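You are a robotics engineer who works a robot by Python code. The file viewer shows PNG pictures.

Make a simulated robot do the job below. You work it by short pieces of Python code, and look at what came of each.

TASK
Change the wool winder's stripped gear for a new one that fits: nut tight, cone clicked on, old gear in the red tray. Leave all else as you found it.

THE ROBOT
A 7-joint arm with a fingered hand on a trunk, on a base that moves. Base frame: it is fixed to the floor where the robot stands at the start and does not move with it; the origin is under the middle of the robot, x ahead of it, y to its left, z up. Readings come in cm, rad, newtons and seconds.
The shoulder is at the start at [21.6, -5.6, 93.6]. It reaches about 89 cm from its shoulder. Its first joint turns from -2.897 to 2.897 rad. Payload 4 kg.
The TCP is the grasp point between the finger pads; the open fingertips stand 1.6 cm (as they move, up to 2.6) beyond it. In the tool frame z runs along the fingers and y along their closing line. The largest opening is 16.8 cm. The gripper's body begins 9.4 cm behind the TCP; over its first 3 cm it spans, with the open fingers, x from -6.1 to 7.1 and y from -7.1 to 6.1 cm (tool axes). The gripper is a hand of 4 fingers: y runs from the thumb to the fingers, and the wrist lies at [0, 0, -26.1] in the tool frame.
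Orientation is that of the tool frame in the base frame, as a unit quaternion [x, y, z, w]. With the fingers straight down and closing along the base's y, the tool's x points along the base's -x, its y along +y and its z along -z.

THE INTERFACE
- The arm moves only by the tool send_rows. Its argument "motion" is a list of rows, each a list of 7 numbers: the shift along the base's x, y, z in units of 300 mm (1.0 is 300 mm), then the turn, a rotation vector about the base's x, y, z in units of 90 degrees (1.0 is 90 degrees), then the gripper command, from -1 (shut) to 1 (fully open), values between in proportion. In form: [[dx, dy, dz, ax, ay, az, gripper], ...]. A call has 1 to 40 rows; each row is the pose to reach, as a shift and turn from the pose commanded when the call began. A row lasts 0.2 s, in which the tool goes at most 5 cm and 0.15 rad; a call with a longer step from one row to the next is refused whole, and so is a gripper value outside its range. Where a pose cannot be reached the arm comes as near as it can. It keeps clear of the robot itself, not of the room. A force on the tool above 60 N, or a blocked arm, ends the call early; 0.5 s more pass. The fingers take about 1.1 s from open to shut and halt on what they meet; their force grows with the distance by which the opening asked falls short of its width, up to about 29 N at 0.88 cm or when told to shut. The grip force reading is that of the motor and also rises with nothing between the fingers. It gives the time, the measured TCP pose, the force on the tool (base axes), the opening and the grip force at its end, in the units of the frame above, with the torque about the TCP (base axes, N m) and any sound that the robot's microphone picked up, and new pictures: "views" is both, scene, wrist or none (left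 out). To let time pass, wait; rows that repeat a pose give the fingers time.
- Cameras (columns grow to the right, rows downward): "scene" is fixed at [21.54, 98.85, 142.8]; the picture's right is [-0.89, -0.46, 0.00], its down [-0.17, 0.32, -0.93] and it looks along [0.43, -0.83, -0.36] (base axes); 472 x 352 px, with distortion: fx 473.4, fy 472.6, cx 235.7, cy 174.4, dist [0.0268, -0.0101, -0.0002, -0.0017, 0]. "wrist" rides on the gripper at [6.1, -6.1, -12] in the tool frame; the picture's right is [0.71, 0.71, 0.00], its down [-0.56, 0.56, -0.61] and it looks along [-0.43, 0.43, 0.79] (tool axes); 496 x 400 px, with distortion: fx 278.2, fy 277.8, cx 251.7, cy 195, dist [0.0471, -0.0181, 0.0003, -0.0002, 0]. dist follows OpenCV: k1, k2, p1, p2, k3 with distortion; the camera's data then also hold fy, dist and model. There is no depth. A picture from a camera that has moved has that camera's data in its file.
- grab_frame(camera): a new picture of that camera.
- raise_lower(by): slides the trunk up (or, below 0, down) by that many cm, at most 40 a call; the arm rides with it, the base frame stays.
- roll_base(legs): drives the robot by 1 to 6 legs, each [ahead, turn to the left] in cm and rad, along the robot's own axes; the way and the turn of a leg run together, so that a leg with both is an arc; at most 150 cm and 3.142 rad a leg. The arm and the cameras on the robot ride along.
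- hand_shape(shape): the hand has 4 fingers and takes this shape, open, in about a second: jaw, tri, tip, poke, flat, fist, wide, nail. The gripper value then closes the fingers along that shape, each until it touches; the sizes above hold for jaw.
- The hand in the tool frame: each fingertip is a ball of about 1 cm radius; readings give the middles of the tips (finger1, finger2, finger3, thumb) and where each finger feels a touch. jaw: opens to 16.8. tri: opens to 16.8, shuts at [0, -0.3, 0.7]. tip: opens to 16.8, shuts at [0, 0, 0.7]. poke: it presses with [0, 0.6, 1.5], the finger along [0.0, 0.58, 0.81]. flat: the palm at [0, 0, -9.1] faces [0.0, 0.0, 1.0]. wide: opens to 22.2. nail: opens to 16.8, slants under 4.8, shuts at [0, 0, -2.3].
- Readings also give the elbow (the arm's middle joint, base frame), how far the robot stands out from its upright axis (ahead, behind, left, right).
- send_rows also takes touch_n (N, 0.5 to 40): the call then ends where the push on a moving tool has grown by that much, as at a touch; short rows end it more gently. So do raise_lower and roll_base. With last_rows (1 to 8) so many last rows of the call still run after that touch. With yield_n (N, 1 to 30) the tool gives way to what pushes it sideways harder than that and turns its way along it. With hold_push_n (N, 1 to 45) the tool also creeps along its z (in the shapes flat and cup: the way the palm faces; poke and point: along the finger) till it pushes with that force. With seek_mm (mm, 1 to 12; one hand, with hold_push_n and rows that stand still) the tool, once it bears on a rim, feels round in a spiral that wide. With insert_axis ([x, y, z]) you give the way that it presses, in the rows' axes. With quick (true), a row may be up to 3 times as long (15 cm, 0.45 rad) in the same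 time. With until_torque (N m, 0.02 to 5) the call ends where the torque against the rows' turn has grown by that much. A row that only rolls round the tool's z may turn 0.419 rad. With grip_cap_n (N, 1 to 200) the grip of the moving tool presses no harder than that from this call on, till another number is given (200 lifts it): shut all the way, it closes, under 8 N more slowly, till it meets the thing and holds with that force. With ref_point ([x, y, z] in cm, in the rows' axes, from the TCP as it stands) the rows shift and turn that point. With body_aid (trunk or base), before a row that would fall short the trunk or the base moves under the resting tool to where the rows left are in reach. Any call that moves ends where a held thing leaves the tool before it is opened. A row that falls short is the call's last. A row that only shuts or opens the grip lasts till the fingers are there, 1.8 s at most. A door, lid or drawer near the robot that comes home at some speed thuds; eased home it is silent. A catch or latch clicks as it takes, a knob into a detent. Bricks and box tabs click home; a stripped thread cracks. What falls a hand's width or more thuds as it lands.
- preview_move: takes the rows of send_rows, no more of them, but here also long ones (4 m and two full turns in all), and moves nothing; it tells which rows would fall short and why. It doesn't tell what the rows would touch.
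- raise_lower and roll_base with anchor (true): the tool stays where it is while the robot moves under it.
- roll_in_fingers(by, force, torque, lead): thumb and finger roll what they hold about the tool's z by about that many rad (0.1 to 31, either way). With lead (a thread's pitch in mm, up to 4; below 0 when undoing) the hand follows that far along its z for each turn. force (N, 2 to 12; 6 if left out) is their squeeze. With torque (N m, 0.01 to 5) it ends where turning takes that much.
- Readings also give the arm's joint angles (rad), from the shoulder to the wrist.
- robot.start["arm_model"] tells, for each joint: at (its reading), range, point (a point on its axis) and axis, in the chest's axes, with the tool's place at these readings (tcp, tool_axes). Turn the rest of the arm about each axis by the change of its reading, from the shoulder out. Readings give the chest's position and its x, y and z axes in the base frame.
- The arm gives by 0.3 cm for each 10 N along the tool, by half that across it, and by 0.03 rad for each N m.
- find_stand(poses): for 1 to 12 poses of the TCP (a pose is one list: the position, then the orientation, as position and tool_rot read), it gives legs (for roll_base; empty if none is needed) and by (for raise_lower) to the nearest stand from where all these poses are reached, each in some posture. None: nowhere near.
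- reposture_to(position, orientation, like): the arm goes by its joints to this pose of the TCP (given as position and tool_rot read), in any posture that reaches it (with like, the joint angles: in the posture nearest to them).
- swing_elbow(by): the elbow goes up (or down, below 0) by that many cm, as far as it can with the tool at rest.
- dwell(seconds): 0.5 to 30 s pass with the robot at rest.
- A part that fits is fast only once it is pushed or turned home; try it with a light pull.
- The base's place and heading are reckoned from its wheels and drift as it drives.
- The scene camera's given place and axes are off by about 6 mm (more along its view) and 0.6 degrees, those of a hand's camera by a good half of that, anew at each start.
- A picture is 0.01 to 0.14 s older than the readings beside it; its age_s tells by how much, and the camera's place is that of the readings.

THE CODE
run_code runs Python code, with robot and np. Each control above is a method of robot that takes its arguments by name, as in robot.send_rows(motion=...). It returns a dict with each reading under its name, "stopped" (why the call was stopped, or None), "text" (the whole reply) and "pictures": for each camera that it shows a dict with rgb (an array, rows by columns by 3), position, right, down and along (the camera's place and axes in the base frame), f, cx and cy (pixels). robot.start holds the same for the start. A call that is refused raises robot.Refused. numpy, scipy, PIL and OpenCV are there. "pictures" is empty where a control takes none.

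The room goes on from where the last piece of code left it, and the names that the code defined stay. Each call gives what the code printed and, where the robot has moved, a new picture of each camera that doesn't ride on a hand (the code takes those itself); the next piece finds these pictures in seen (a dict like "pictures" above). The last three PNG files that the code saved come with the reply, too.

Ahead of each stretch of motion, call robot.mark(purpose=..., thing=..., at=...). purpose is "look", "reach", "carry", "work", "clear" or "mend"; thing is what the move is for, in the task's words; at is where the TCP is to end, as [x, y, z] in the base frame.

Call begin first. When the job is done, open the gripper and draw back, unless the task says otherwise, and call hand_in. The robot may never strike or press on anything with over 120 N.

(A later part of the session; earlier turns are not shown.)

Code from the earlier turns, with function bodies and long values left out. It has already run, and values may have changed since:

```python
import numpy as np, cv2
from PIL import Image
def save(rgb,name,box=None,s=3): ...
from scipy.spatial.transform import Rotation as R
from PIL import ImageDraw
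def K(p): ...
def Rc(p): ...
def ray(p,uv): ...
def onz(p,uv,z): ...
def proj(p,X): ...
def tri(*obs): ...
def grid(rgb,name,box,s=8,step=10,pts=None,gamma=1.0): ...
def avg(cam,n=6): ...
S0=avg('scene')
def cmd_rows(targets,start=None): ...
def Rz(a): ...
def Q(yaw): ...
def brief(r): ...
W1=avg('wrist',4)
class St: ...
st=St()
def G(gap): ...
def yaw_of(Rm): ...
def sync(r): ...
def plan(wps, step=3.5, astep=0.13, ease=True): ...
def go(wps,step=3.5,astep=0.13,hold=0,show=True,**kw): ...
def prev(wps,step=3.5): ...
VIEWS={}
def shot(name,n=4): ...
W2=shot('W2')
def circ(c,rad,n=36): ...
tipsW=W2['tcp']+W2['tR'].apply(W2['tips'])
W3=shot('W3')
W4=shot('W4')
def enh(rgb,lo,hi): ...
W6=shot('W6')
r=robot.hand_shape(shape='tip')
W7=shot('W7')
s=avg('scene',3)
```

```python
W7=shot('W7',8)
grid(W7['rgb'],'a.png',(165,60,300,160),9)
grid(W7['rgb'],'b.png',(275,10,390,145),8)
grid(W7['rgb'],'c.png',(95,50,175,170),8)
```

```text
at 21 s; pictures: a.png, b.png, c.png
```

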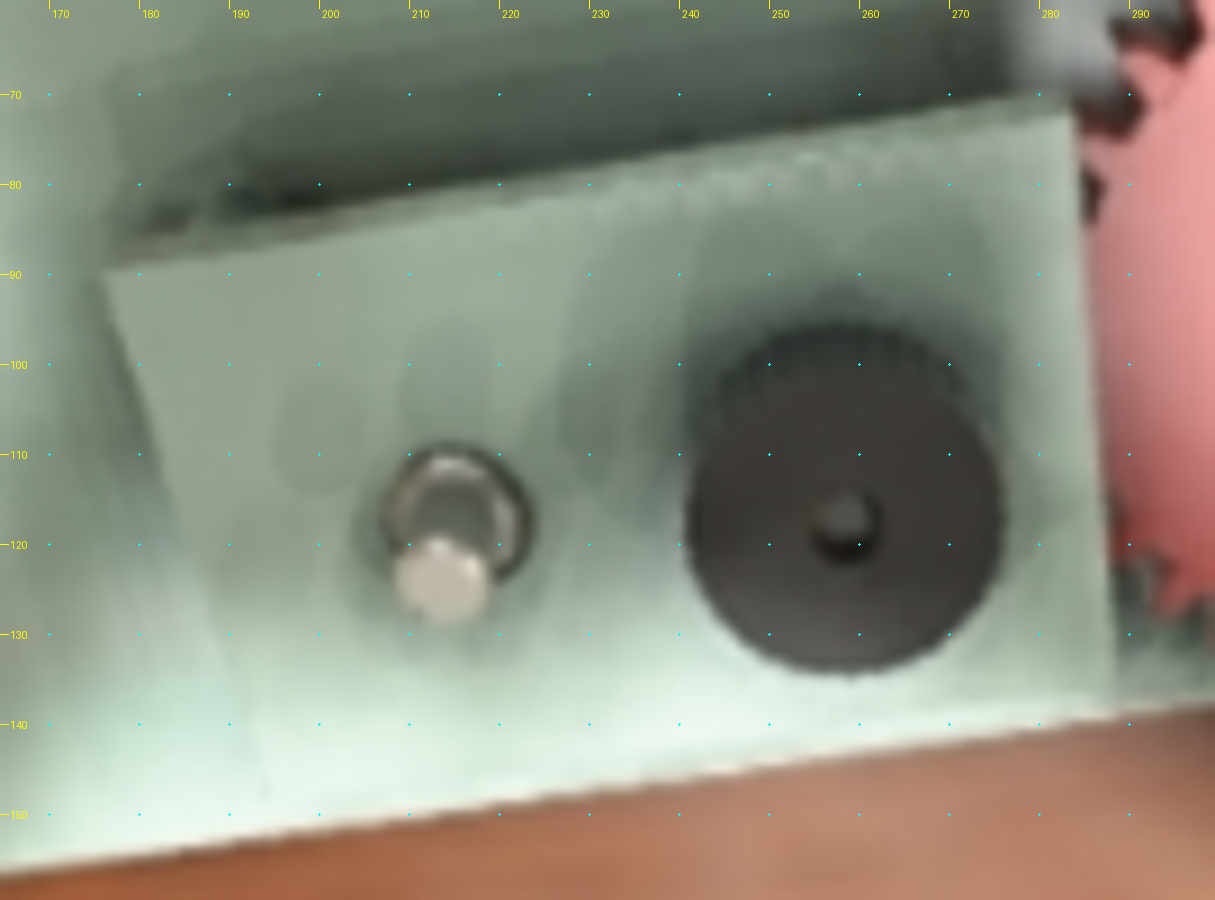

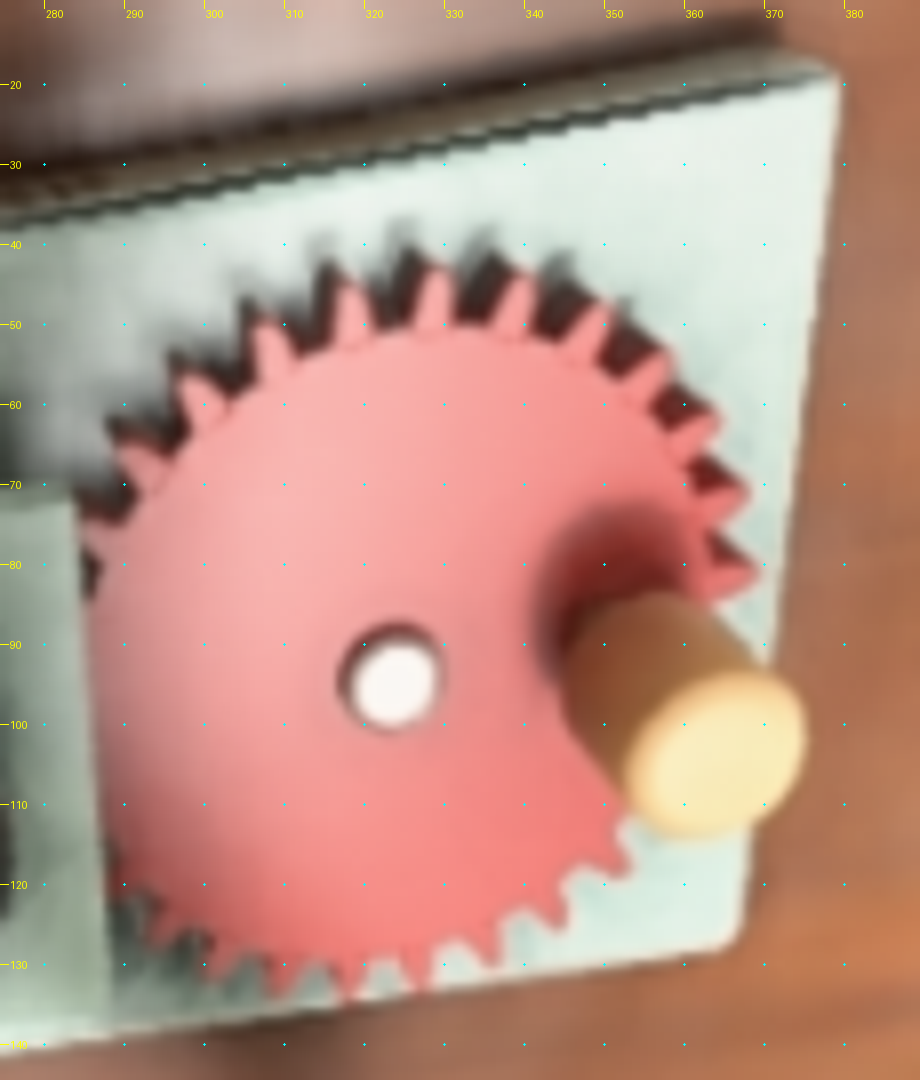

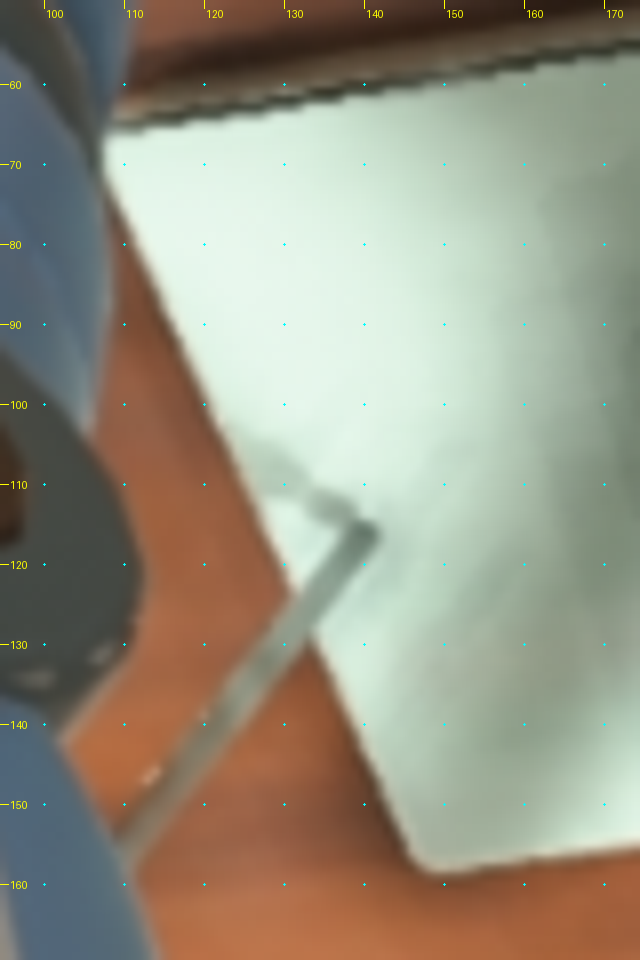

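```python
def mosaic(items,name,half=12,s=12,cols=4):
    tiles=[]
    for w,uv,*rest in items:
        u,v=int(round(uv[0])),int(round(uv[1])); box=(u-half,v-half,u+half+1,v+half+1)
        grid(w['rgb'],'/tmp/t.jpg',box,s,step=5,pts=[uv]); t=Image.open('/tmp/t.jpg').copy()
        if rest: ImageDraw.Draw(t).text((t.width-90,t.height-14),rest[0],fill=(255,0,0))
        tiles.append(t)
    w_,h_=tiles[0].size; M=Image.new('RGB',(cols*(w_+4),((len(tiles)-1)//cols+1)*(h_+4)))
    for i,t in enumerate(tiles): M.paste(t,((i%cols)*(w_+4),(i//cols)*(h_+4)))
    M.save(name)
mosaic([(W2,(157,34.5),'W2 b1'),(W2,(407.5,39.5),'W2 b2'),(W2,(324,69.3),'W2 p2'),(W3,(129.5,50.5),'W3 b1'),(W3,(453,56.5),'W3 b2'),(W3,(346,97.5),'W3 p2'),(W4,(136.5,46),'W4 b1'),(W4,(440.5,51),'W4 b2'),(W4,(340,88),'W4 p2'),(W4,(218.5,85.5),'W4 p1'),(W1,(270,74.2),'W1 b1'),(W1,(365.3,182.6),'W1 b2')],'d.png')
```

```text
at 21 s; pictures: d.png
```

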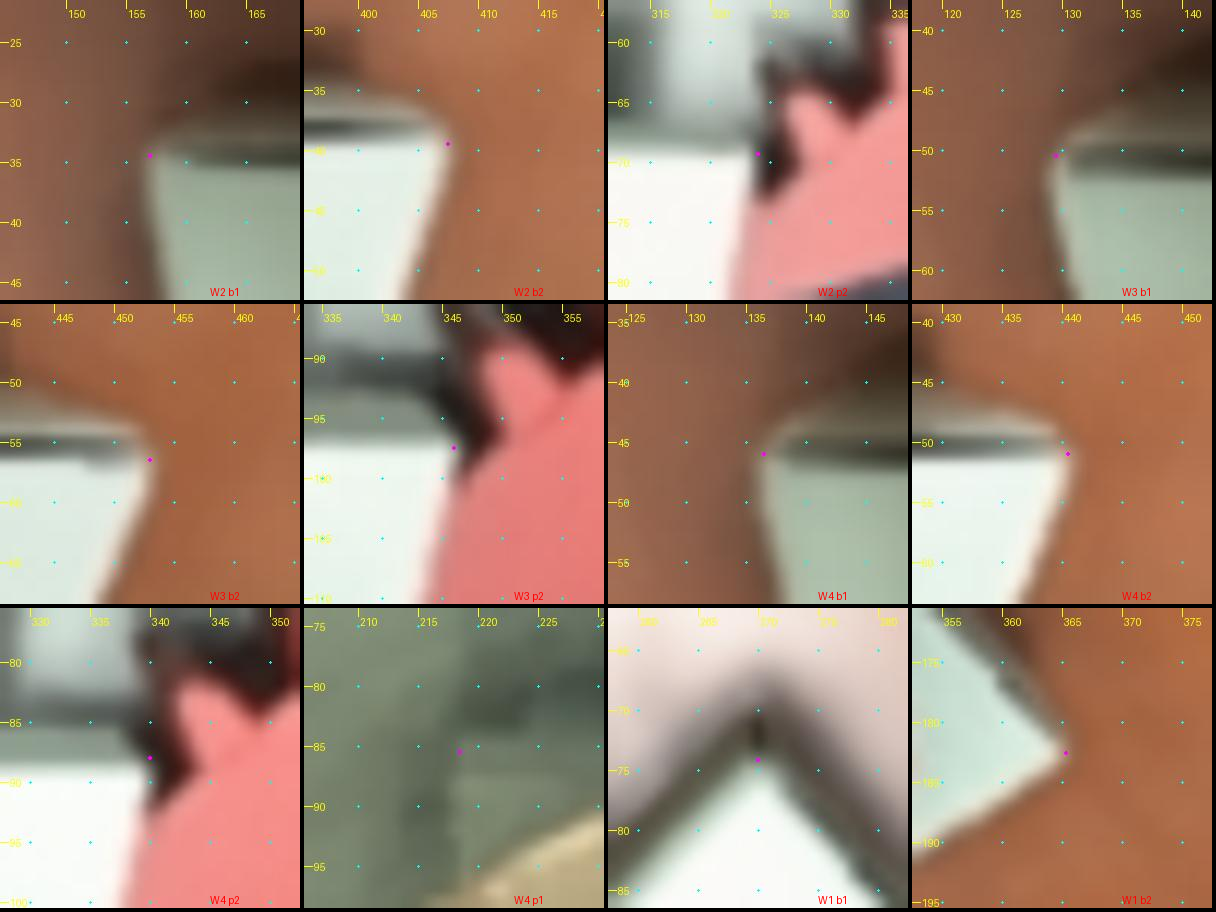

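```python
from scipy.optimize import least_squares
VIEWS['S']=S0
OBS={
'b1':{'S':(272.5,216),'W0':(180.3,166.3),'W1':(270,74.2),'W2':(156.8,35),'W3':(128.7,51.5),'W4':(136,46.7)},
'b2':{'S':(231,253.5),'W0':(278.5,240),'W1':(365.5,182.6),'W2':(407.7,39.5),'W3':(453.5,56.7),'W4':(441,51.2),'W7':(379.7,20)},
'b3':{'S':(197.5,244.5),'W0':(244,262),'W1':(317.5,212.8),'W7':(366.6,128)},
'b4':{'W0':(145.8,199),'W1':(219.8,123.5),'W7':(147.3,158.7)},
'p2':{'S':(240.7,226.3),'W0':(241.5,236),'W2':(323.7,69.2),'W3':(346,97),'W4':(340,88.4),'W7':(283.7,72.3)},
'p1':{'S':(256.3,213),'W0':(201.5,209.5),'W4':(217.3,87),'W7':(175.8,89.7)},
'pin':{'S':(224,233.3),'W0':(244,247.6),'W1':(326.8,189.3),'W7':(323.8,94.9)},
'crank':{'S':(218.7,224.8),'W0':(252.8,268.3),'W1':(340.8,211.8),'W7':(364,104)},
'cone':{'S':(242.7,181.4),'W0':(195,271.5),'W1':(298.6,195.6),'W2':(254.7,146.3)},
'nut':{'S':(235.5,213.9),'W7':(258.4,118)},
'spindle':{'S':(242.7,209.3),'W7':(213.8,124.2)},
'guide':{'W0':(168.8,187.5),'W1':(249.8,106.5),'W7':(140.5,115.8)},
}
KNOWN={'cone':((68.22,6.16,None),0.06),'spindle':((68.22,6.16,None),0.06)}
def corr(p,t,rv):
    q=dict(p); M=Rc(p); q['position']=np.array(p['position'])+M.T@t
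    M2=R.from_rotvec(rv).as_matrix().T@M; q['right'],q['down'],q['along']=M2; return q
def shift(p,t,rv):
    q=dict(p); Rm=R.from_rotvec(rv); c=p.get('tcp',p['position']); q['position']=c+Rm.apply(np.array(p['position'])-c)+t
    q['right'],q['down'],q['along']=Rm.apply(Rc(p)); return q
CAL=dict(w=np.zeros(6),s=np.zeros(6))
def bundle(verbose=True):
    names=list(OBS); vs=sorted({v for o in OBS.values() for v in o if not v.startswith('S')})
    X0=[tri(*[(VIEWS[v],uv) for v,uv in OBS[n].items()])[0] for n in names]
    x0=np.r_[np.zeros(12+6*len(vs)),np.ravel(X0)]
    def cams(x):
        C={}
        for v in VIEWS:
            if v.startswith('S'): C[v]=corr(VIEWS[v],x[6:9],x[9:12])
        for i,v in enumerate(vs): C[v]=shift(corr(VIEWS[v],x[:3],x[3:6]),x[12+6*i:15+6*i],x[15+6*i:18+6*i])
        return C
    def res(x):
        C=cams(x); X=x[12+6*len(vs):].reshape(-1,3); out=[x[:3]/0.3,x[3:6]/0.006,x[6:9]/0.7,x[9:12]/0.011]
        for i,v in enumerate(vs):
            k=(0.4,0.005) if v=='W0' else (0.035,0.0015)
            out+=[x[12+6*i:15+6*i]/k[0],x[15+6*i:18+6*i]/k[1]]
        for n,Xn in zip(names,X):
            for v,uv in OBS[n].items(): out.append((proj(C[v],Xn)-uv)/0.5)
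            if n in KNOWN:
                out.append(np.array([(Xn[j]-KNOWN[n][0][j])/KNOWN[n][1] for j in range(3) if KNOWN[n][0][j] is not None]))
        return np.concatenate(out)
    sol=least_squares(res,x0,loss='soft_l1',f_scale=2); x=sol.x; C=cams(x); X=x[12+6*len(vs):].reshape(-1,3)
    cov=np.linalg.inv(sol.jac.T@sol.jac); sd=np.sqrt(np.diag(cov))
    CAL['w']=x[:6];CAL['s']=x[6:12]
    print('wrist',x[:3].round(3),np.degrees(x[3:6]).round(2),'sd',sd[:3].round(2),np.degrees(sd[3:6]).round(2)); print('scene',x[6:9].round(2),np.degrees(x[9:12]).round(2),'cost',round(sol.cost,1))
    if verbose:
        for i,(n,Xn) in enumerate(zip(names,X)): print(n,Xn.round(2),sd[12+6*len(vs)+3*i:][:3].round(2),{v:np.round(proj(C[v],Xn)-uv,1).tolist() for v,uv in OBS[n].items()})
    return dict(zip(names,X)),C
PT,CAM=bundle()
def cw(p): return corr(p,CAL['w'][:3],CAL['w'][3:])
def cs(p): return corr(p,CAL['s'][:3],CAL['s'][3:])
print(proj(cw(W2),tipsW))
```

```text
wrist [-0.138 -0.062 -0.071] [-0.61  0.6   0.15] sd [0.09 0.2  0.24] [0.18 0.2  0.26]
scene [-0.06  0.31 -0.56] [ 0.26 -0.03 -0.15] cost 18.7
b1 [63.84 -2.24 89.88] [0.08 0.08 0.33] {'S': [0.1, -0.1], 'W0': [-0.1, 0.1], 'W1': [-0.1, -0.1], 'W2': [0.0, 0.5], 'W3': [-0.2, -0.1], 'W4': [0.3, -0.3]}
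b2 [64.15 19.69 89.99] [0.1  0.11 0.33] {'S': [0.1, 0.3], 'W0': [-0.0, 0.4], 'W1': [-0.2, 0.3], 'W2': [0.2, 0.1], 'W3': [0.2, 0.2], 'W4': [-0.2, -0.2], 'W7': [-0.3, -0.3]}
b3 [72.96 19.57 90.  ] [0.11 0.11 0.35] {'S': [-0.4, -0.2], 'W0': [-0.1, 0.0], 'W1': [0.1, -0.0], 'W7': [-0.1, -0.2]}
b4 [72.63 -2.38 89.91] [0.09 0.07 0.34] {'W0': [0.0, 0.2], 'W1': [-0.2, 0.0], 'W7': [-0.0, -0.2]}
p2 [65.78 12.04 92.89] [0.08 0.07 0.33] {'S': [-0.1, -0.1], 'W0': [-0.1, 0.0], 'W2': [-0.0, 0.2], 'W3': [0.2, -0.0], 'W4': [-0.2, -0.0], 'W7': [0.0, -0.2]}
p1 [65.67  3.69 92.91] [0.08 0.06 0.35] {'S': [0.2, -0.4], 'W0': [0.1, -0.9], 'W4': [0.5, 0.2], 'W7': [-0.3, 0.1]}
pin [68.42 15.19 91.8 ] [0.09 0.09 0.34] {'S': [-0.0, 0.3], 'W0': [-0.0, -0.0], 'W1': [0.5, -0.0], 'W7': [-0.1, 0.2]}
crank [68.43 17.41 94.95] [0.1  0.1  0.33] {'S': [0.3, 0.3], 'W0': [0.3, -0.2], 'W1': [0.5, -0.3], 'W7': [0.0, 0.6]}
cone [ 68.28   6.15 101.47] [0.05 0.05 0.32] {'S': [0.0, 0.2], 'W0': [-0.0, 0.1], 'W1': [0.2, 0.4], 'W2': [-0.2, -0.4]}
nut [68.3   9.7  94.47] [0.09 0.07 0.36] {'S': [0.1, 0.0], 'W7': [0.0, 0.0]}
spindle [68.25  6.18 94.33] [0.05 0.05 0.36] {'S': [-0.2, -0.3], 'W7': [-0.1, -0.2]}
guide [68.22 -1.18 89.88] [0.08 0.07 0.34] {'W0': [-0.1, 0.1], 'W1': [0.0, -0.0], 'W7': [0.0, -0.1]}
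[[323.31538707 116.69476715]
 [303.86101754 222.11120204]
 [194.77302203 223.19209494]
 [174.85526507 117.17224993]]
at 21 s; pictures: none, as the robot has not moved
```

```python
for n in ('W2','W3','W4','W5','W7'):
    w=VIEWS[n]; print(n,w['tcp'],'cam in tool',w['tR'].inv().apply(w['position']-w['tcp']).round(2),w['tR'].inv().apply(w['along']).round(4),w['tR'].inv().apply(w['right']).round(4))
c=CAM['W3']
pts=np.vstack([proj(c,circ(PT['cone'],1.55)),proj(c,circ((68.25,6.16,95.1),3.8)),proj(c,W3['tcp']+W3['tR'].apply(W3['tips']))])
grid(W3['rgb'],'a.png',(180,75,335,255),6,pts=pts)
c=CAM['W2']
pts=np.vstack([proj(c,circ(PT['cone'],1.55)),proj(c,circ((68.25,6.16,95.1),3.8)),proj(c,tipsW)])
grid(W2['rgb'],'b.png',(150,45,350,260),5,pts=pts)
```

```text
W2 [ 68.22   5.82 105.91] cam in tool [  6.32  -6.13 -11.89] [-0.4379  0.4345  0.787 ] [0.7064 0.7078 0.0022]
W3 [68.27  5.96 98.85] cam in tool [  6.09  -6.11 -11.9 ] [-0.4352  0.4342  0.7887] [0.7083 0.7059 0.0023]
W4 [ 68.23   5.8  100.42] cam in tool [  6.18  -6.   -12.04] [-0.4358  0.4331  0.789 ] [0.7067 0.7075 0.0019]
W5 [ 79.82 -11.09  95.02] cam in tool [  6.05  -5.9  -11.86] [-0.4339  0.4328  0.7902] [0.707  0.7072 0.001 ]
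W7 [ 68.32   8.92 102.96] cam in tool [  6.31  -6.01 -11.93] [-0.4336  0.4344  0.7894] [ 7.074e-01  7.068e-01 -5.000e-04]
at 21 s; pictures: a.png, b.png
```

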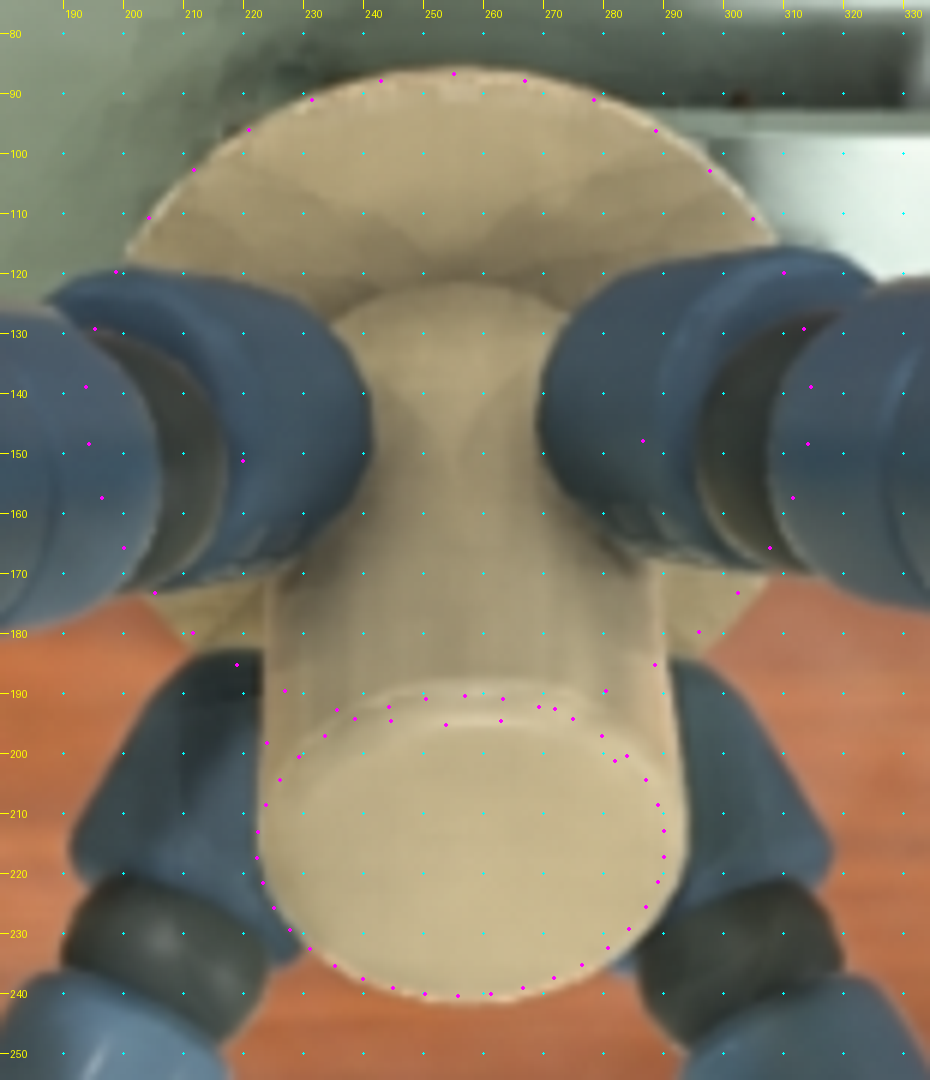

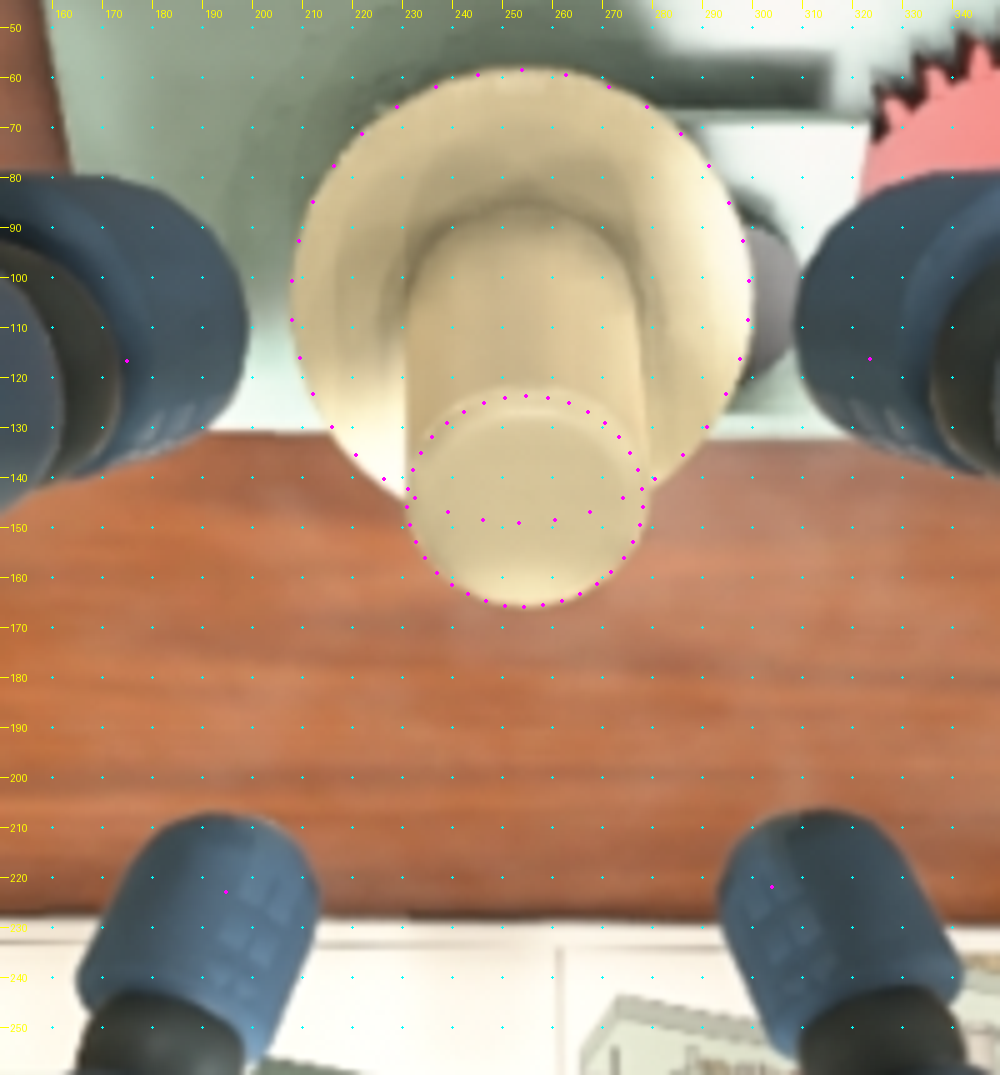

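```python
a_=np.array([-0.4345,0.4345,0.7889]); a_/=np.linalg.norm(a_); r_=np.array([1,1,0])/np.sqrt(2); d_=np.cross(a_,r_)
MT=np.array([r_,d_,a_]); OFF=np.array([6.1,-6.1,-12.0])
def tool_from_cam(w):
    Rt=R.from_matrix(Rc(w).T@MT); return np.array(w['position'])-Rt.apply(OFF),Rt
for n,c in (('W0',None),('W1',None),('W2',(68.3,5.9,106)),('W3',(68.3,5.9,99)),('W4',(68.3,5.9,100.5)),('W5',(80,-11,95)),('W6',None),('W7',(68.3,9.1,103))):
    t,Rt=tool_from_cam(VIEWS[n]); print(n,t.round(3),yaw_of(Rt).round(2),'read',VIEWS[n]['tcp'],'cmd',c)
    VIEWS[n]['tv']=t;VIEWS[n]['Rv']=Rt
w=VIEWS['W3']; print('cone axis',w['tv']+w['Rv'].apply([0.175,0.09,0.6]))
```

```text
W0 [ 47.32   -4.235 112.283] [0.08 0.   0.03] read [ 47.41  -4.31 112.5 ] cmd None
W1 [ 65.064  -4.389 112.408] [ 0.   -0.07 -0.09] read [ 65.13  -4.31 112.46] cmd None
W2 [ 68.081   5.924 105.832] [-45.09   0.12  -0.25] read [ 68.22   5.82 105.91] cmd (68.3, 5.9, 106)
W3 [68.269  5.933 98.757] [-44.93   0.08  -0.09] read [68.27  5.96 98.85] cmd (68.3, 5.9, 99)
W4 [ 68.245   5.899 100.456] [-4.506e+01 -4.000e-02 -1.000e-02] read [ 68.23   5.8  100.42] cmd (68.3, 5.9, 100.5)
W5 [ 79.972 -10.995  94.859] [-45.03   0.07   0.05] read [ 79.82 -11.09  95.02] cmd (80, -11, 95)
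W6 [ 79.931 -10.92   93.648] [-4.503e+01  8.000e-02  2.000e-02] read [ 80.06 -11.04  93.69] cmd None
W7 [ 68.262   9.157 102.886] [-54.75   0.15   0.09] read [ 68.32   8.92 102.96] cmd (68.3, 9.1, 103)
cone axis [68.20770768  6.11907613 98.15705625]
at 21 s; pictures: none, as the robot has not moved
```

```python
for v in VIEWS:
    if not v.startswith('S'): VIEWS[v]['tcp_read']=VIEWS[v]['tcp']; VIEWS[v]['tcp']=VIEWS[v]['tv']
def shot(name,n=5):
    w=avg('wrist',n); w['tcp_read']=np.array(st.last['position']); w['tv'],w['Rv']=tool_from_cam(w); w['tcp']=w['tv']; w['tR']=w['Rv']; w['tips']=np.array(st.last['fingertips']); VIEWS[name]=w
    print(name,'tv',w['tv'].round(2),yaw_of(w['Rv']).round(2),'cmd',st.p.round(2)); return w
TOOLCAM=dict(W2); TOOLCAM['position']=OFF; TOOLCAM['right'],TOOLCAM['down'],TOOLCAM['along']=MT
SYM=[((3,-3,0.4),253.8),((-3.2,3.2,0.6),253.6)]
def bundle(verbose=True):
    names=list(OBS); vs=sorted({v for o in OBS.values() for v in o if not v.startswith('S')})
    X0=[tri(*[(VIEWS[v],uv) for v,uv in OBS[n].items()])[0] for n in names]
    x0=np.r_[np.zeros(12+6*len(vs)),np.ravel(X0)]
    def cams(x):
        C={}
        for v in VIEWS:
            if v.startswith('S'): C[v]=corr(VIEWS[v],x[6:9],x[9:12])
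        for i,v in enumerate(vs): C[v]=shift(corr(VIEWS[v],x[:3],x[3:6]),x[12+6*i:15+6*i],x[15+6*i:18+6*i])
        return C
    def res(x):
        C=cams(x); X=x[12+6*len(vs):].reshape(-1,3); out=[x[:3]/0.25,x[3:6]/0.005,x[6:9]/0.7,x[9:12]/0.011]
        tc=corr(TOOLCAM,x[:3],x[3:6]); out.append(np.array([(proj(tc,q)[0]-u)/0.5 for q,u in SYM]))
        for i,v in enumerate(vs):
            k=(0.4,0.005) if v=='W0' else (0.05,0.0015)
            out+=[x[12+6*i:15+6*i]/k[0],x[15+6*i:18+6*i]/k[1]]
        for n,Xn in zip(names,X):
            for v,uv in OBS[n].items(): out.append((proj(C[v],Xn)-uv)/0.4)
            if n in KNOWN:
                out.append(np.array([(Xn[j]-KNOWN[n][0][j])/KNOWN[n][1] for j in range(3) if KNOWN[n][0][j] is not None]))
        return np.concatenate(out)
    sol=least_squares(res,x0,loss='soft_l1',f_scale=2); x=sol.x; C=cams(x); X=x[12+6*len(vs):].reshape(-1,3)
    cov=np.linalg.inv(sol.jac.T@sol.jac); sd=np.sqrt(np.diag(cov))
    CAL['w']=x[:6];CAL['s']=x[6:12]
    print('wrist',x[:3].round(3),np.degrees(x[3:6]).round(2),'sd',sd[:3].round(2),np.degrees(sd[3:6]).round(2)); print('scene',x[6:9].round(2),np.degrees(x[9:12]).round(2),'cost',round(sol.cost,1))
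    print({v:x[12+6*i:15+6*i].round(2).tolist() for i,v in enumerate(vs)})
    if verbose:
        for i,(n,Xn) in enumerate(zip(names,X)): print(n,Xn.round(2),sd[12+6*len(vs)+3*i:][:3].round(2),'maxres',max(np.abs(proj(C[v],Xn)-uv).max() for v,uv in OBS[n].items()).round(1))
    return dict(zip(names,X)),C
KNOWN={'cone':((68.21,6.12,None),0.06),'spindle':((68.21,6.12,None),0.06)}
OBS['cone']['W3']=(258.3,217.6)
PT,CAM=bundle()
c=CAM['W7']; zt=PT['nut'][2]
print('nut edge',[np.linalg.norm(onz(c,uv,zt)-PT['nut']).round(2) for uv in [(240.6,118),(276.2,117),(258,134.8)]],'bore',np.linalg.norm(onz(c,(262.3,118),zt)-onz(c,(254.5,118),zt)))
print('plate corners',[onz(c,uv,PT['p2'][2]).round(2) for uv in [(175.8,89.7),(283.7,72.3),(288.3,138.5),(194.5,149)]])
print('spindle dia',np.linalg.norm(onz(c,(208.3,124),PT['spindle'][2])-onz(c,(219.3,124),PT['spindle'][2])))
print('hole',onz(c,(215.5,117),PT['p2'][2]),np.linalg.norm(onz(c,(207.3,117),PT['p2'][2])-onz(c,(223.8,117),PT['p2'][2])))
print('nut bottom',[proj(c,(PT['nut'][0]-1.35,PT['nut'][1],z)).round(1) for z in (92.8,93.1,94.4)])
```

```text
wrist [-0.273 -0.01  -0.002] [-0.4   0.67  0.39] sd [0.05 0.17 0.2 ] [0.17 0.17 0.21]
scene [-0.12  0.32 -0.53] [ 0.29  0.03 -0.13] cost 26.6
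{'W0': [-0.01, -0.21, -0.04], 'W1': [-0.05, 0.06, 0.04], 'W2': [0.03, 0.01, -0.01], 'W3': [-0.03, 0.0, 0.03], 'W4': [-0.01, 0.03, -0.05], 'W7': [-0.01, -0.09, -0.0]}
b1 [63.79 -2.26 89.91] [0.07 0.06 0.29] maxres 0.3
b2 [64.17 19.62 90.02] [0.09 0.1  0.29] maxres 0.4
b3 [72.96 19.47 90.  ] [0.09 0.1  0.3 ] maxres 0.4
b4 [72.56 -2.42 89.9 ] [0.08 0.06 0.29] maxres 0.2
p2 [65.78 11.95 92.91] [0.07 0.06 0.28] maxres 0.3
p1 [65.63  3.64 92.94] [0.07 0.05 0.3 ] maxres 1.0
pin [68.41 15.09 91.82] [0.08 0.08 0.29] maxres 0.4
crank [68.44 17.3  94.97] [0.08 0.09 0.28] maxres 0.6
cone [ 68.29   6.09 101.47] [0.05 0.03 0.26] maxres 0.4
nut [68.29  9.6  94.48] [0.08 0.05 0.3 ] maxres 0.2
spindle [68.23  6.1  94.33] [0.05 0.04 0.31] maxres 0.3
guide [68.16 -1.22 89.89] [0.07 0.06 0.29] maxres 0.1
nut edge [np.float64(1.37), np.float64(1.36), np.float64(1.39)] bore 0.597056753521003
plate corners [array([65.63,  3.65, 92.91]), array([65.79, 11.94, 92.91]), array([71.22, 11.82, 92.91]), array([70.79,  3.54, 92.91])]
spindle dia 0.8543487105678097
hole [68.25171481  6.09770178 92.91265852] 1.3478278548306584
nut bottom [array([255.1,  93. ]), array([255.2,  94.3]), array([255.6, 100.3])]
at 21 s; pictures: none, as the robot has not moved
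```

```python
NUT=np.array([68.29,9.6])
robot.mark(purpose='reach',thing='nut',at=[*NUT,94.6])
r=go([((68.3,9.4,100.5),None,G(10)),((*NUT,98),None,G(5)),((*NUT,96.2),None,G(3.8))],step=1.6,hold=1)
W8=shot('W8'); 
c=cw(W8); pts=np.vstack([proj(c,circ(PT['nut'],1.37,24)),proj(c,circ(PT['spindle'],0.42,8))])
grid(W8['rgb'],'a.png',(150,80,370,260),5,pts=pts)
```

```text
{'stopped': None, 'time_s': 23.2, 'position': [68.33, 9.5, 96.17], 'tool_rot': [0.46, 0.888, 0.0, -0.001], 'wrist_force': [0.4, -0.4, 0.4], 'ft_torque': [-0.02, -0.02, 0.02], 'finger_gap': 4.46, 'finger_force': 0.0, 'fingertips': [[12.45, -0.03, -1.31], [0.04, 3.37, 0.67], [-12.42, 0.03, -1.29], [0.0, -3.1, 0.63]]}
    joint angles: [-0.056, -0.223, -0.042, 1.962, -0.014, 1.234, -0.323] | joints allow a turn about the tool's z of: [3.665, -2.793]
W8 tv [68.25  9.6  96.12] [-54.71   0.15   0.09] cmd [68.29  9.6  96.2 ]
at 23 s; pictures: scene, a.png
```

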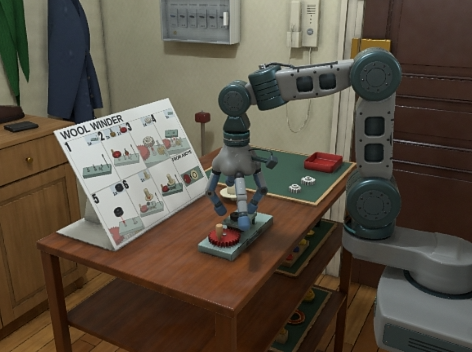

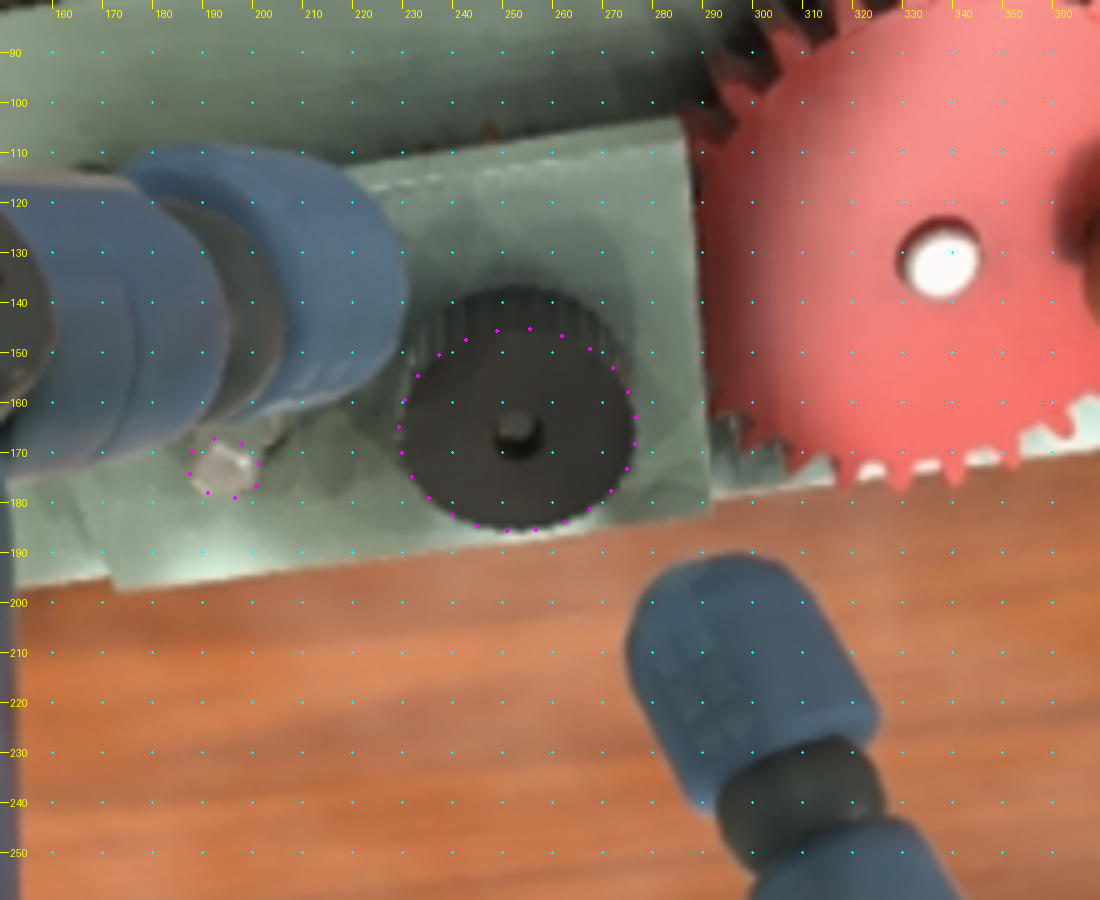

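```python
r=go([((*NUT,95.2),None,G(3.2)),((*NUT,93.9),None,None)],step=0.2,touch_n=2)
W9=shot('W9'); save(W9['rgb'],'a.png',(150,80,370,280),4)
```

```text
{'stopped': "stopped in row 6: the force on the tool changed by as much as was asked; the commanded pose now lies on the row's line, as far along as the tool got", 'time_s': 25.0, 'position': [68.22, 9.5, 95.25], 'tool_rot': [0.46, 0.888, 0.0, -0.001], 'wrist_force': [-0.4, -0.5, -0.2], 'ft_torque': [0.01, 0.01, 0.0], 'finger_gap': 3.01, 'finger_force': 0.0, 'fingertips': [[12.45, -0.03, -1.31], [0.04, 2.71, 0.83], [-12.38, -0.02, -1.18], [-0.02, -2.55, 0.69]]}
    joint angles: [-0.056, -0.225, -0.037, 1.988, -0.012, 1.203, -0.321] | joints allow a turn about the tool's z of: [3.665, -2.793] | stopped in row 6: the force on the tool changed by as much as was asked; the commanded pose now lies on the row's line, as far along as the tool got
W9 tv [68.15  9.67 95.18] [-5.478e+01  1.800e-01  4.000e-02] cmd [68.22  9.5  95.25]
at 25 s; pictures: scene, a.png
```

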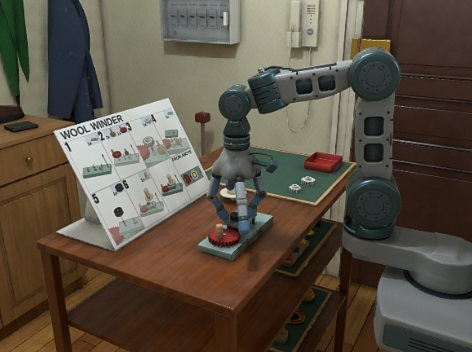

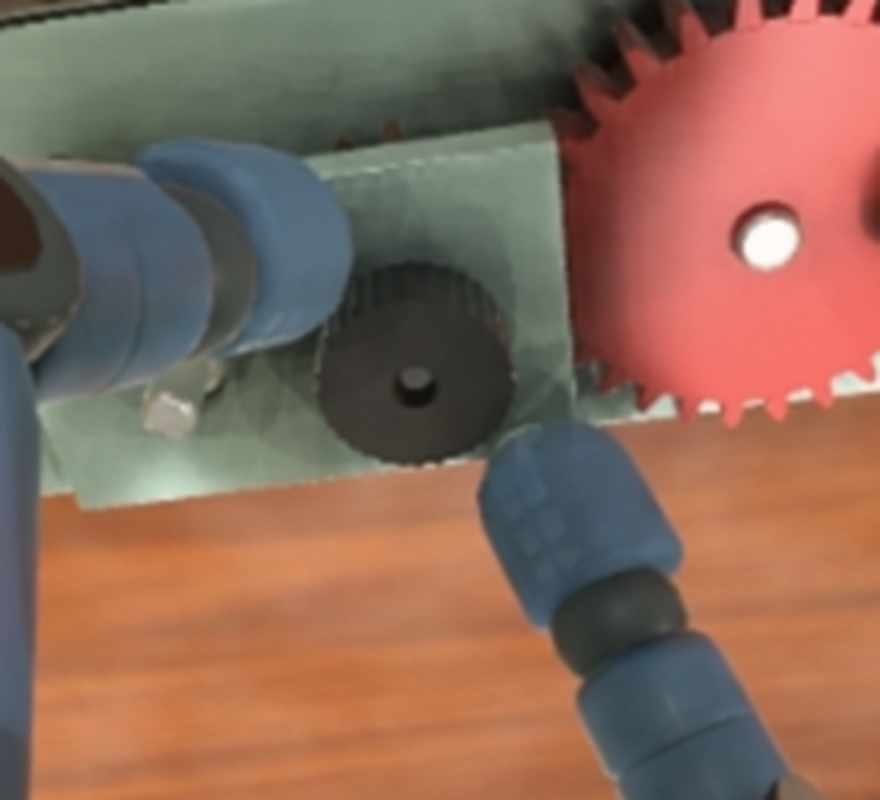

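```python
def go(wps,step=3.5,astep=0.13,hold=0,show=True,**kw):
    rows,p,Rr,g=plan(wps,step,astep)
    rows+= [rows[-1]]*hold
    r=robot.send_rows(motion=rows,**kw)
    st.last=r
    if r['stopped']:
        import re
        m=re.search(r'row (\d+)',r['stopped']); i=int(m.group(1))-1 if m else len(rows)-1
        path=np.array([[0,0,0]]+[q[:3] for q in rows[:i+1]])*30+st.p; x=np.array(r['position']); best=None
        for a,b in zip(path[:-1],path[1:]):
            d=b-a; t=0 if d@d<1e-9 else np.clip((x-a)@d/(d@d),0,1); q=a+t*d
            if best is None or np.linalg.norm(q-x)<np.linalg.norm(best-x): best=q
        st.p=best; st.R=R.from_rotvec(np.array(rows[i][3:6])*np.pi/2)*st.R; st.g=rows[i][6]
    else: st.p=p; st.R=Rr; st.g=g
    if show: brief(r)
    return r
st.p=np.array([68.29,9.6,95.2]); st.R=Q(-55)
r=go([((*NUT,93.9),None,None)],step=0.15,touch_n=3)
W10=shot('W10'); save(W10['rgb'],'a.png',(150,80,370,280),4)
```

```text
{'stopped': "stopped in row 7: the force on the tool changed by as much as was asked; the commanded pose now lies on the row's line, as far along as the tool got", 'time_s': 26.9, 'position': [68.19, 9.61, 94.69], 'tool_rot': [0.46, 0.888, 0.001, -0.001], 'wrist_force': [0.3, 0.5, 1.6], 'ft_torque': [0.02, -0.01, 0.05], 'finger_gap': 3.25, 'finger_force': 0.1, 'fingertips': [[12.45, -0.03, -1.31], [0.01, 2.49, 0.57], [-12.35, 0.03, -1.36], [0.03, -2.53, 0.65]]}
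    touch: [-, [-0.07, 2.63, 1.83], -, [-0.19, -2.63, 1.75]] | joint angles: [-0.056, -0.227, -0.031, 2.005, -0.012, 1.178, -0.321] | joints allow a turn about the tool's z of: [3.665, -2.793] | stopped in row 7: the force on the tool changed by as much as was asked; the commanded pose now lies on the row's line, as far along as the tool got
W10 tv [68.11  9.6  94.48] [-5.48e+01  1.10e-01  1.00e-02] cmd [68.29  9.6  94.69]
at 27 s; pictures: scene, a.png
```

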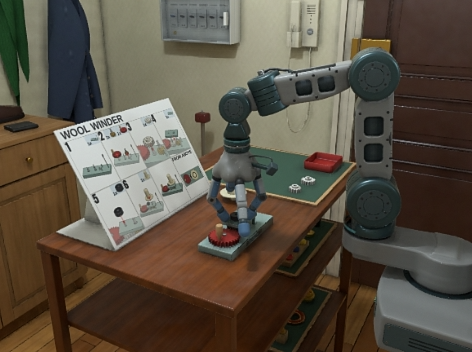

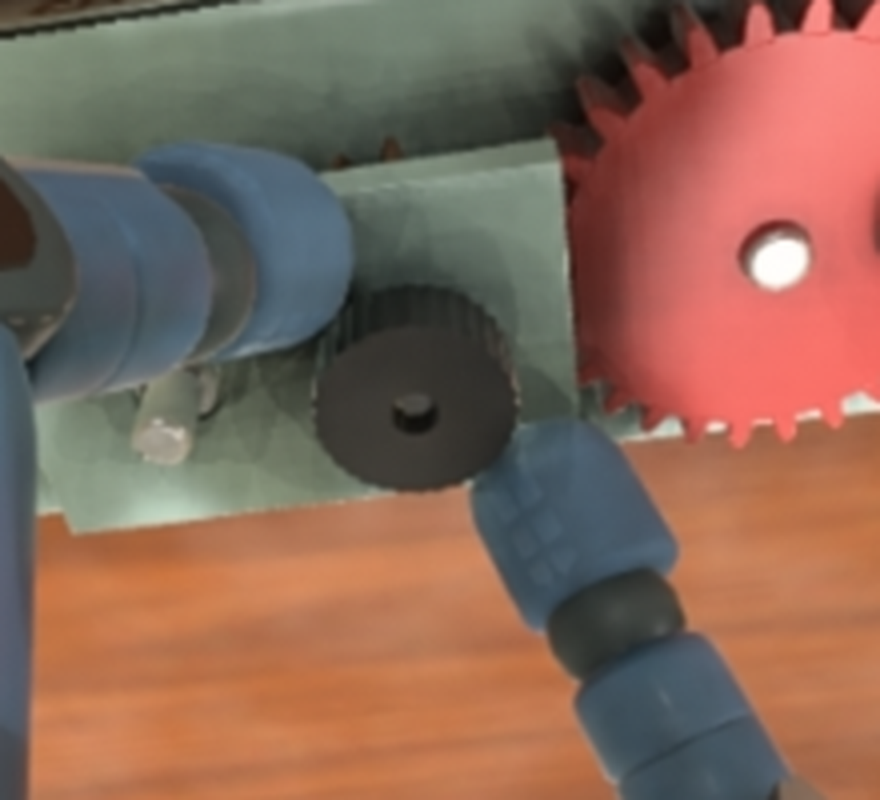

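```python
st.p=np.array([68.29,9.6,94.52])
r=go([((68.39,9.6,94.75),None,None)],show=False)
W11=shot('W11')
robot.mark(purpose='work',thing='nut',at=[68.3,9.6,94.9])
r=robot.roll_in_fingers(by=-6.28,force=10,lead=-1.0); st.last=r; print(r['text'])
W12=shot('W12'); 
save(np.hstack([W11['rgb'][110:240,190:320],W12['rgb'][110:240,190:320]]),'a.png',None,5)
```

```text
W11 tv [68.32  9.62 94.92] [-54.73   0.13   0.1 ] cmd [68.39  9.6  94.75]
time_s: 110.3
position: [67.83, 10.05, 94.5]
tool_rot: [0.923, -0.383, -0.01, -0.025]
wrist_force: [-1.3, 2.3, -0.5]
mean force: [-0.72, 1.36, 0.41]
ft_torque: [0.02, 0.0, 0.02]
finger_gap: 0.01
finger_force: 10.2
shape: tip
fingertips: [[9.82, 0.08, 0.51], [0.01, 0.56, 0.61], [-9.72, 0.0, 0.52], [-0.05, -0.75, 0.7]]
joint angles: [1.309, -1.784, 0.705, 0.963, -0.433, 1.445, -3.021]
elbow: [45.55, -6.87, 118.93]
trunk travel left (down, up): [-49.7, 9.3]
robot x, y, heading: [17.4, -0.02, 0.0]
stands out: [61.8, 25.8, 26.7, 26.7]
chest position: [16.49, 0.0, 101.4]
chest axes: [[0.9999, 0.0007, 0.0103], [-0.0007, 1.0, -0.0001], [-0.0103, 0.0001, 0.9999]]
fingers rolled: -4.398
strokes: 4
stopped: the grip shut on nothing
W12 tv [68.05 10.15 94.41] [ 1.35e+02 -8.00e-02  3.09e+00] cmd [68.39  9.6  94.75]
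at 110 s; pictures: scene, a.png
```

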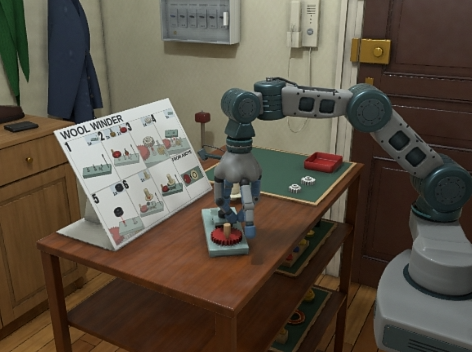

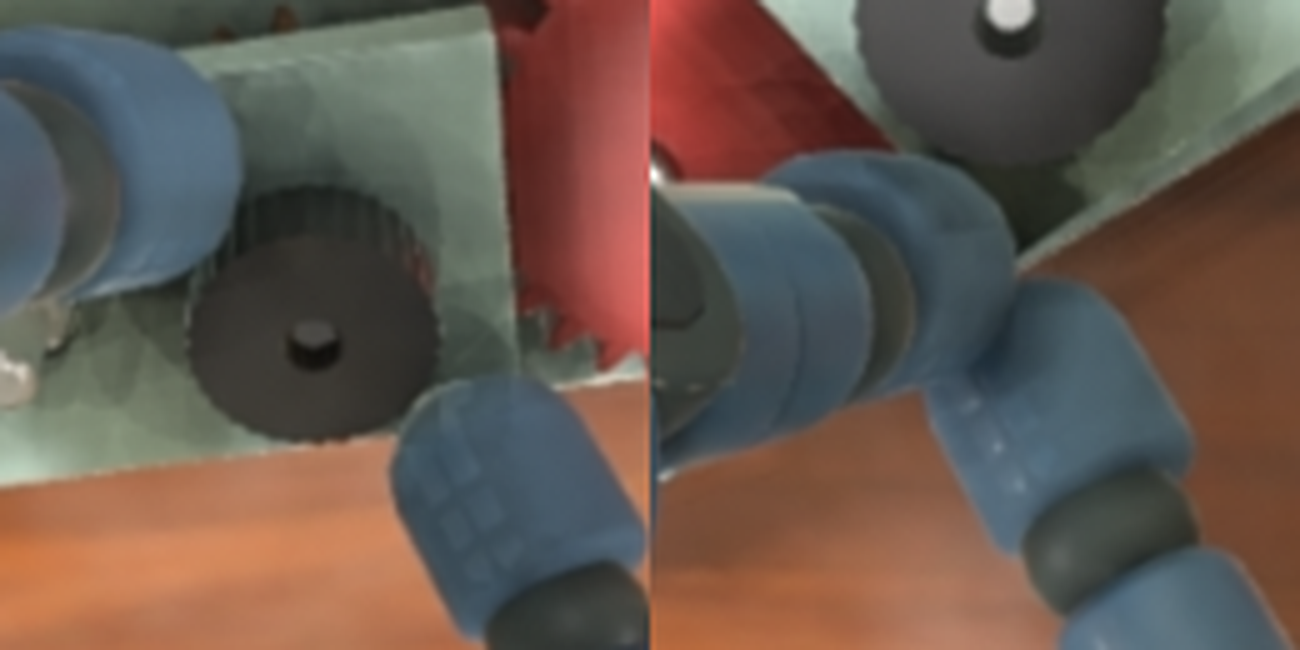

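```python
S2=avg('scene',8); VIEWS['S2']=S2
grid(S2['rgb'],'a.png',(170,140,300,280),8)
save(W12['rgb'],'b.png',None,2)
print(W12['tv']+W12['Rv'].apply(W12['tips']))
```

```text
[[74.93743446  3.18519984 93.52805505]
 [67.66141372  9.77877948 93.77448904]
 [61.17709203 17.03988306 94.24835302]
 [68.54541291 10.75090151 93.7380996 ]]
at 110 s; pictures: a.png, b.png
```

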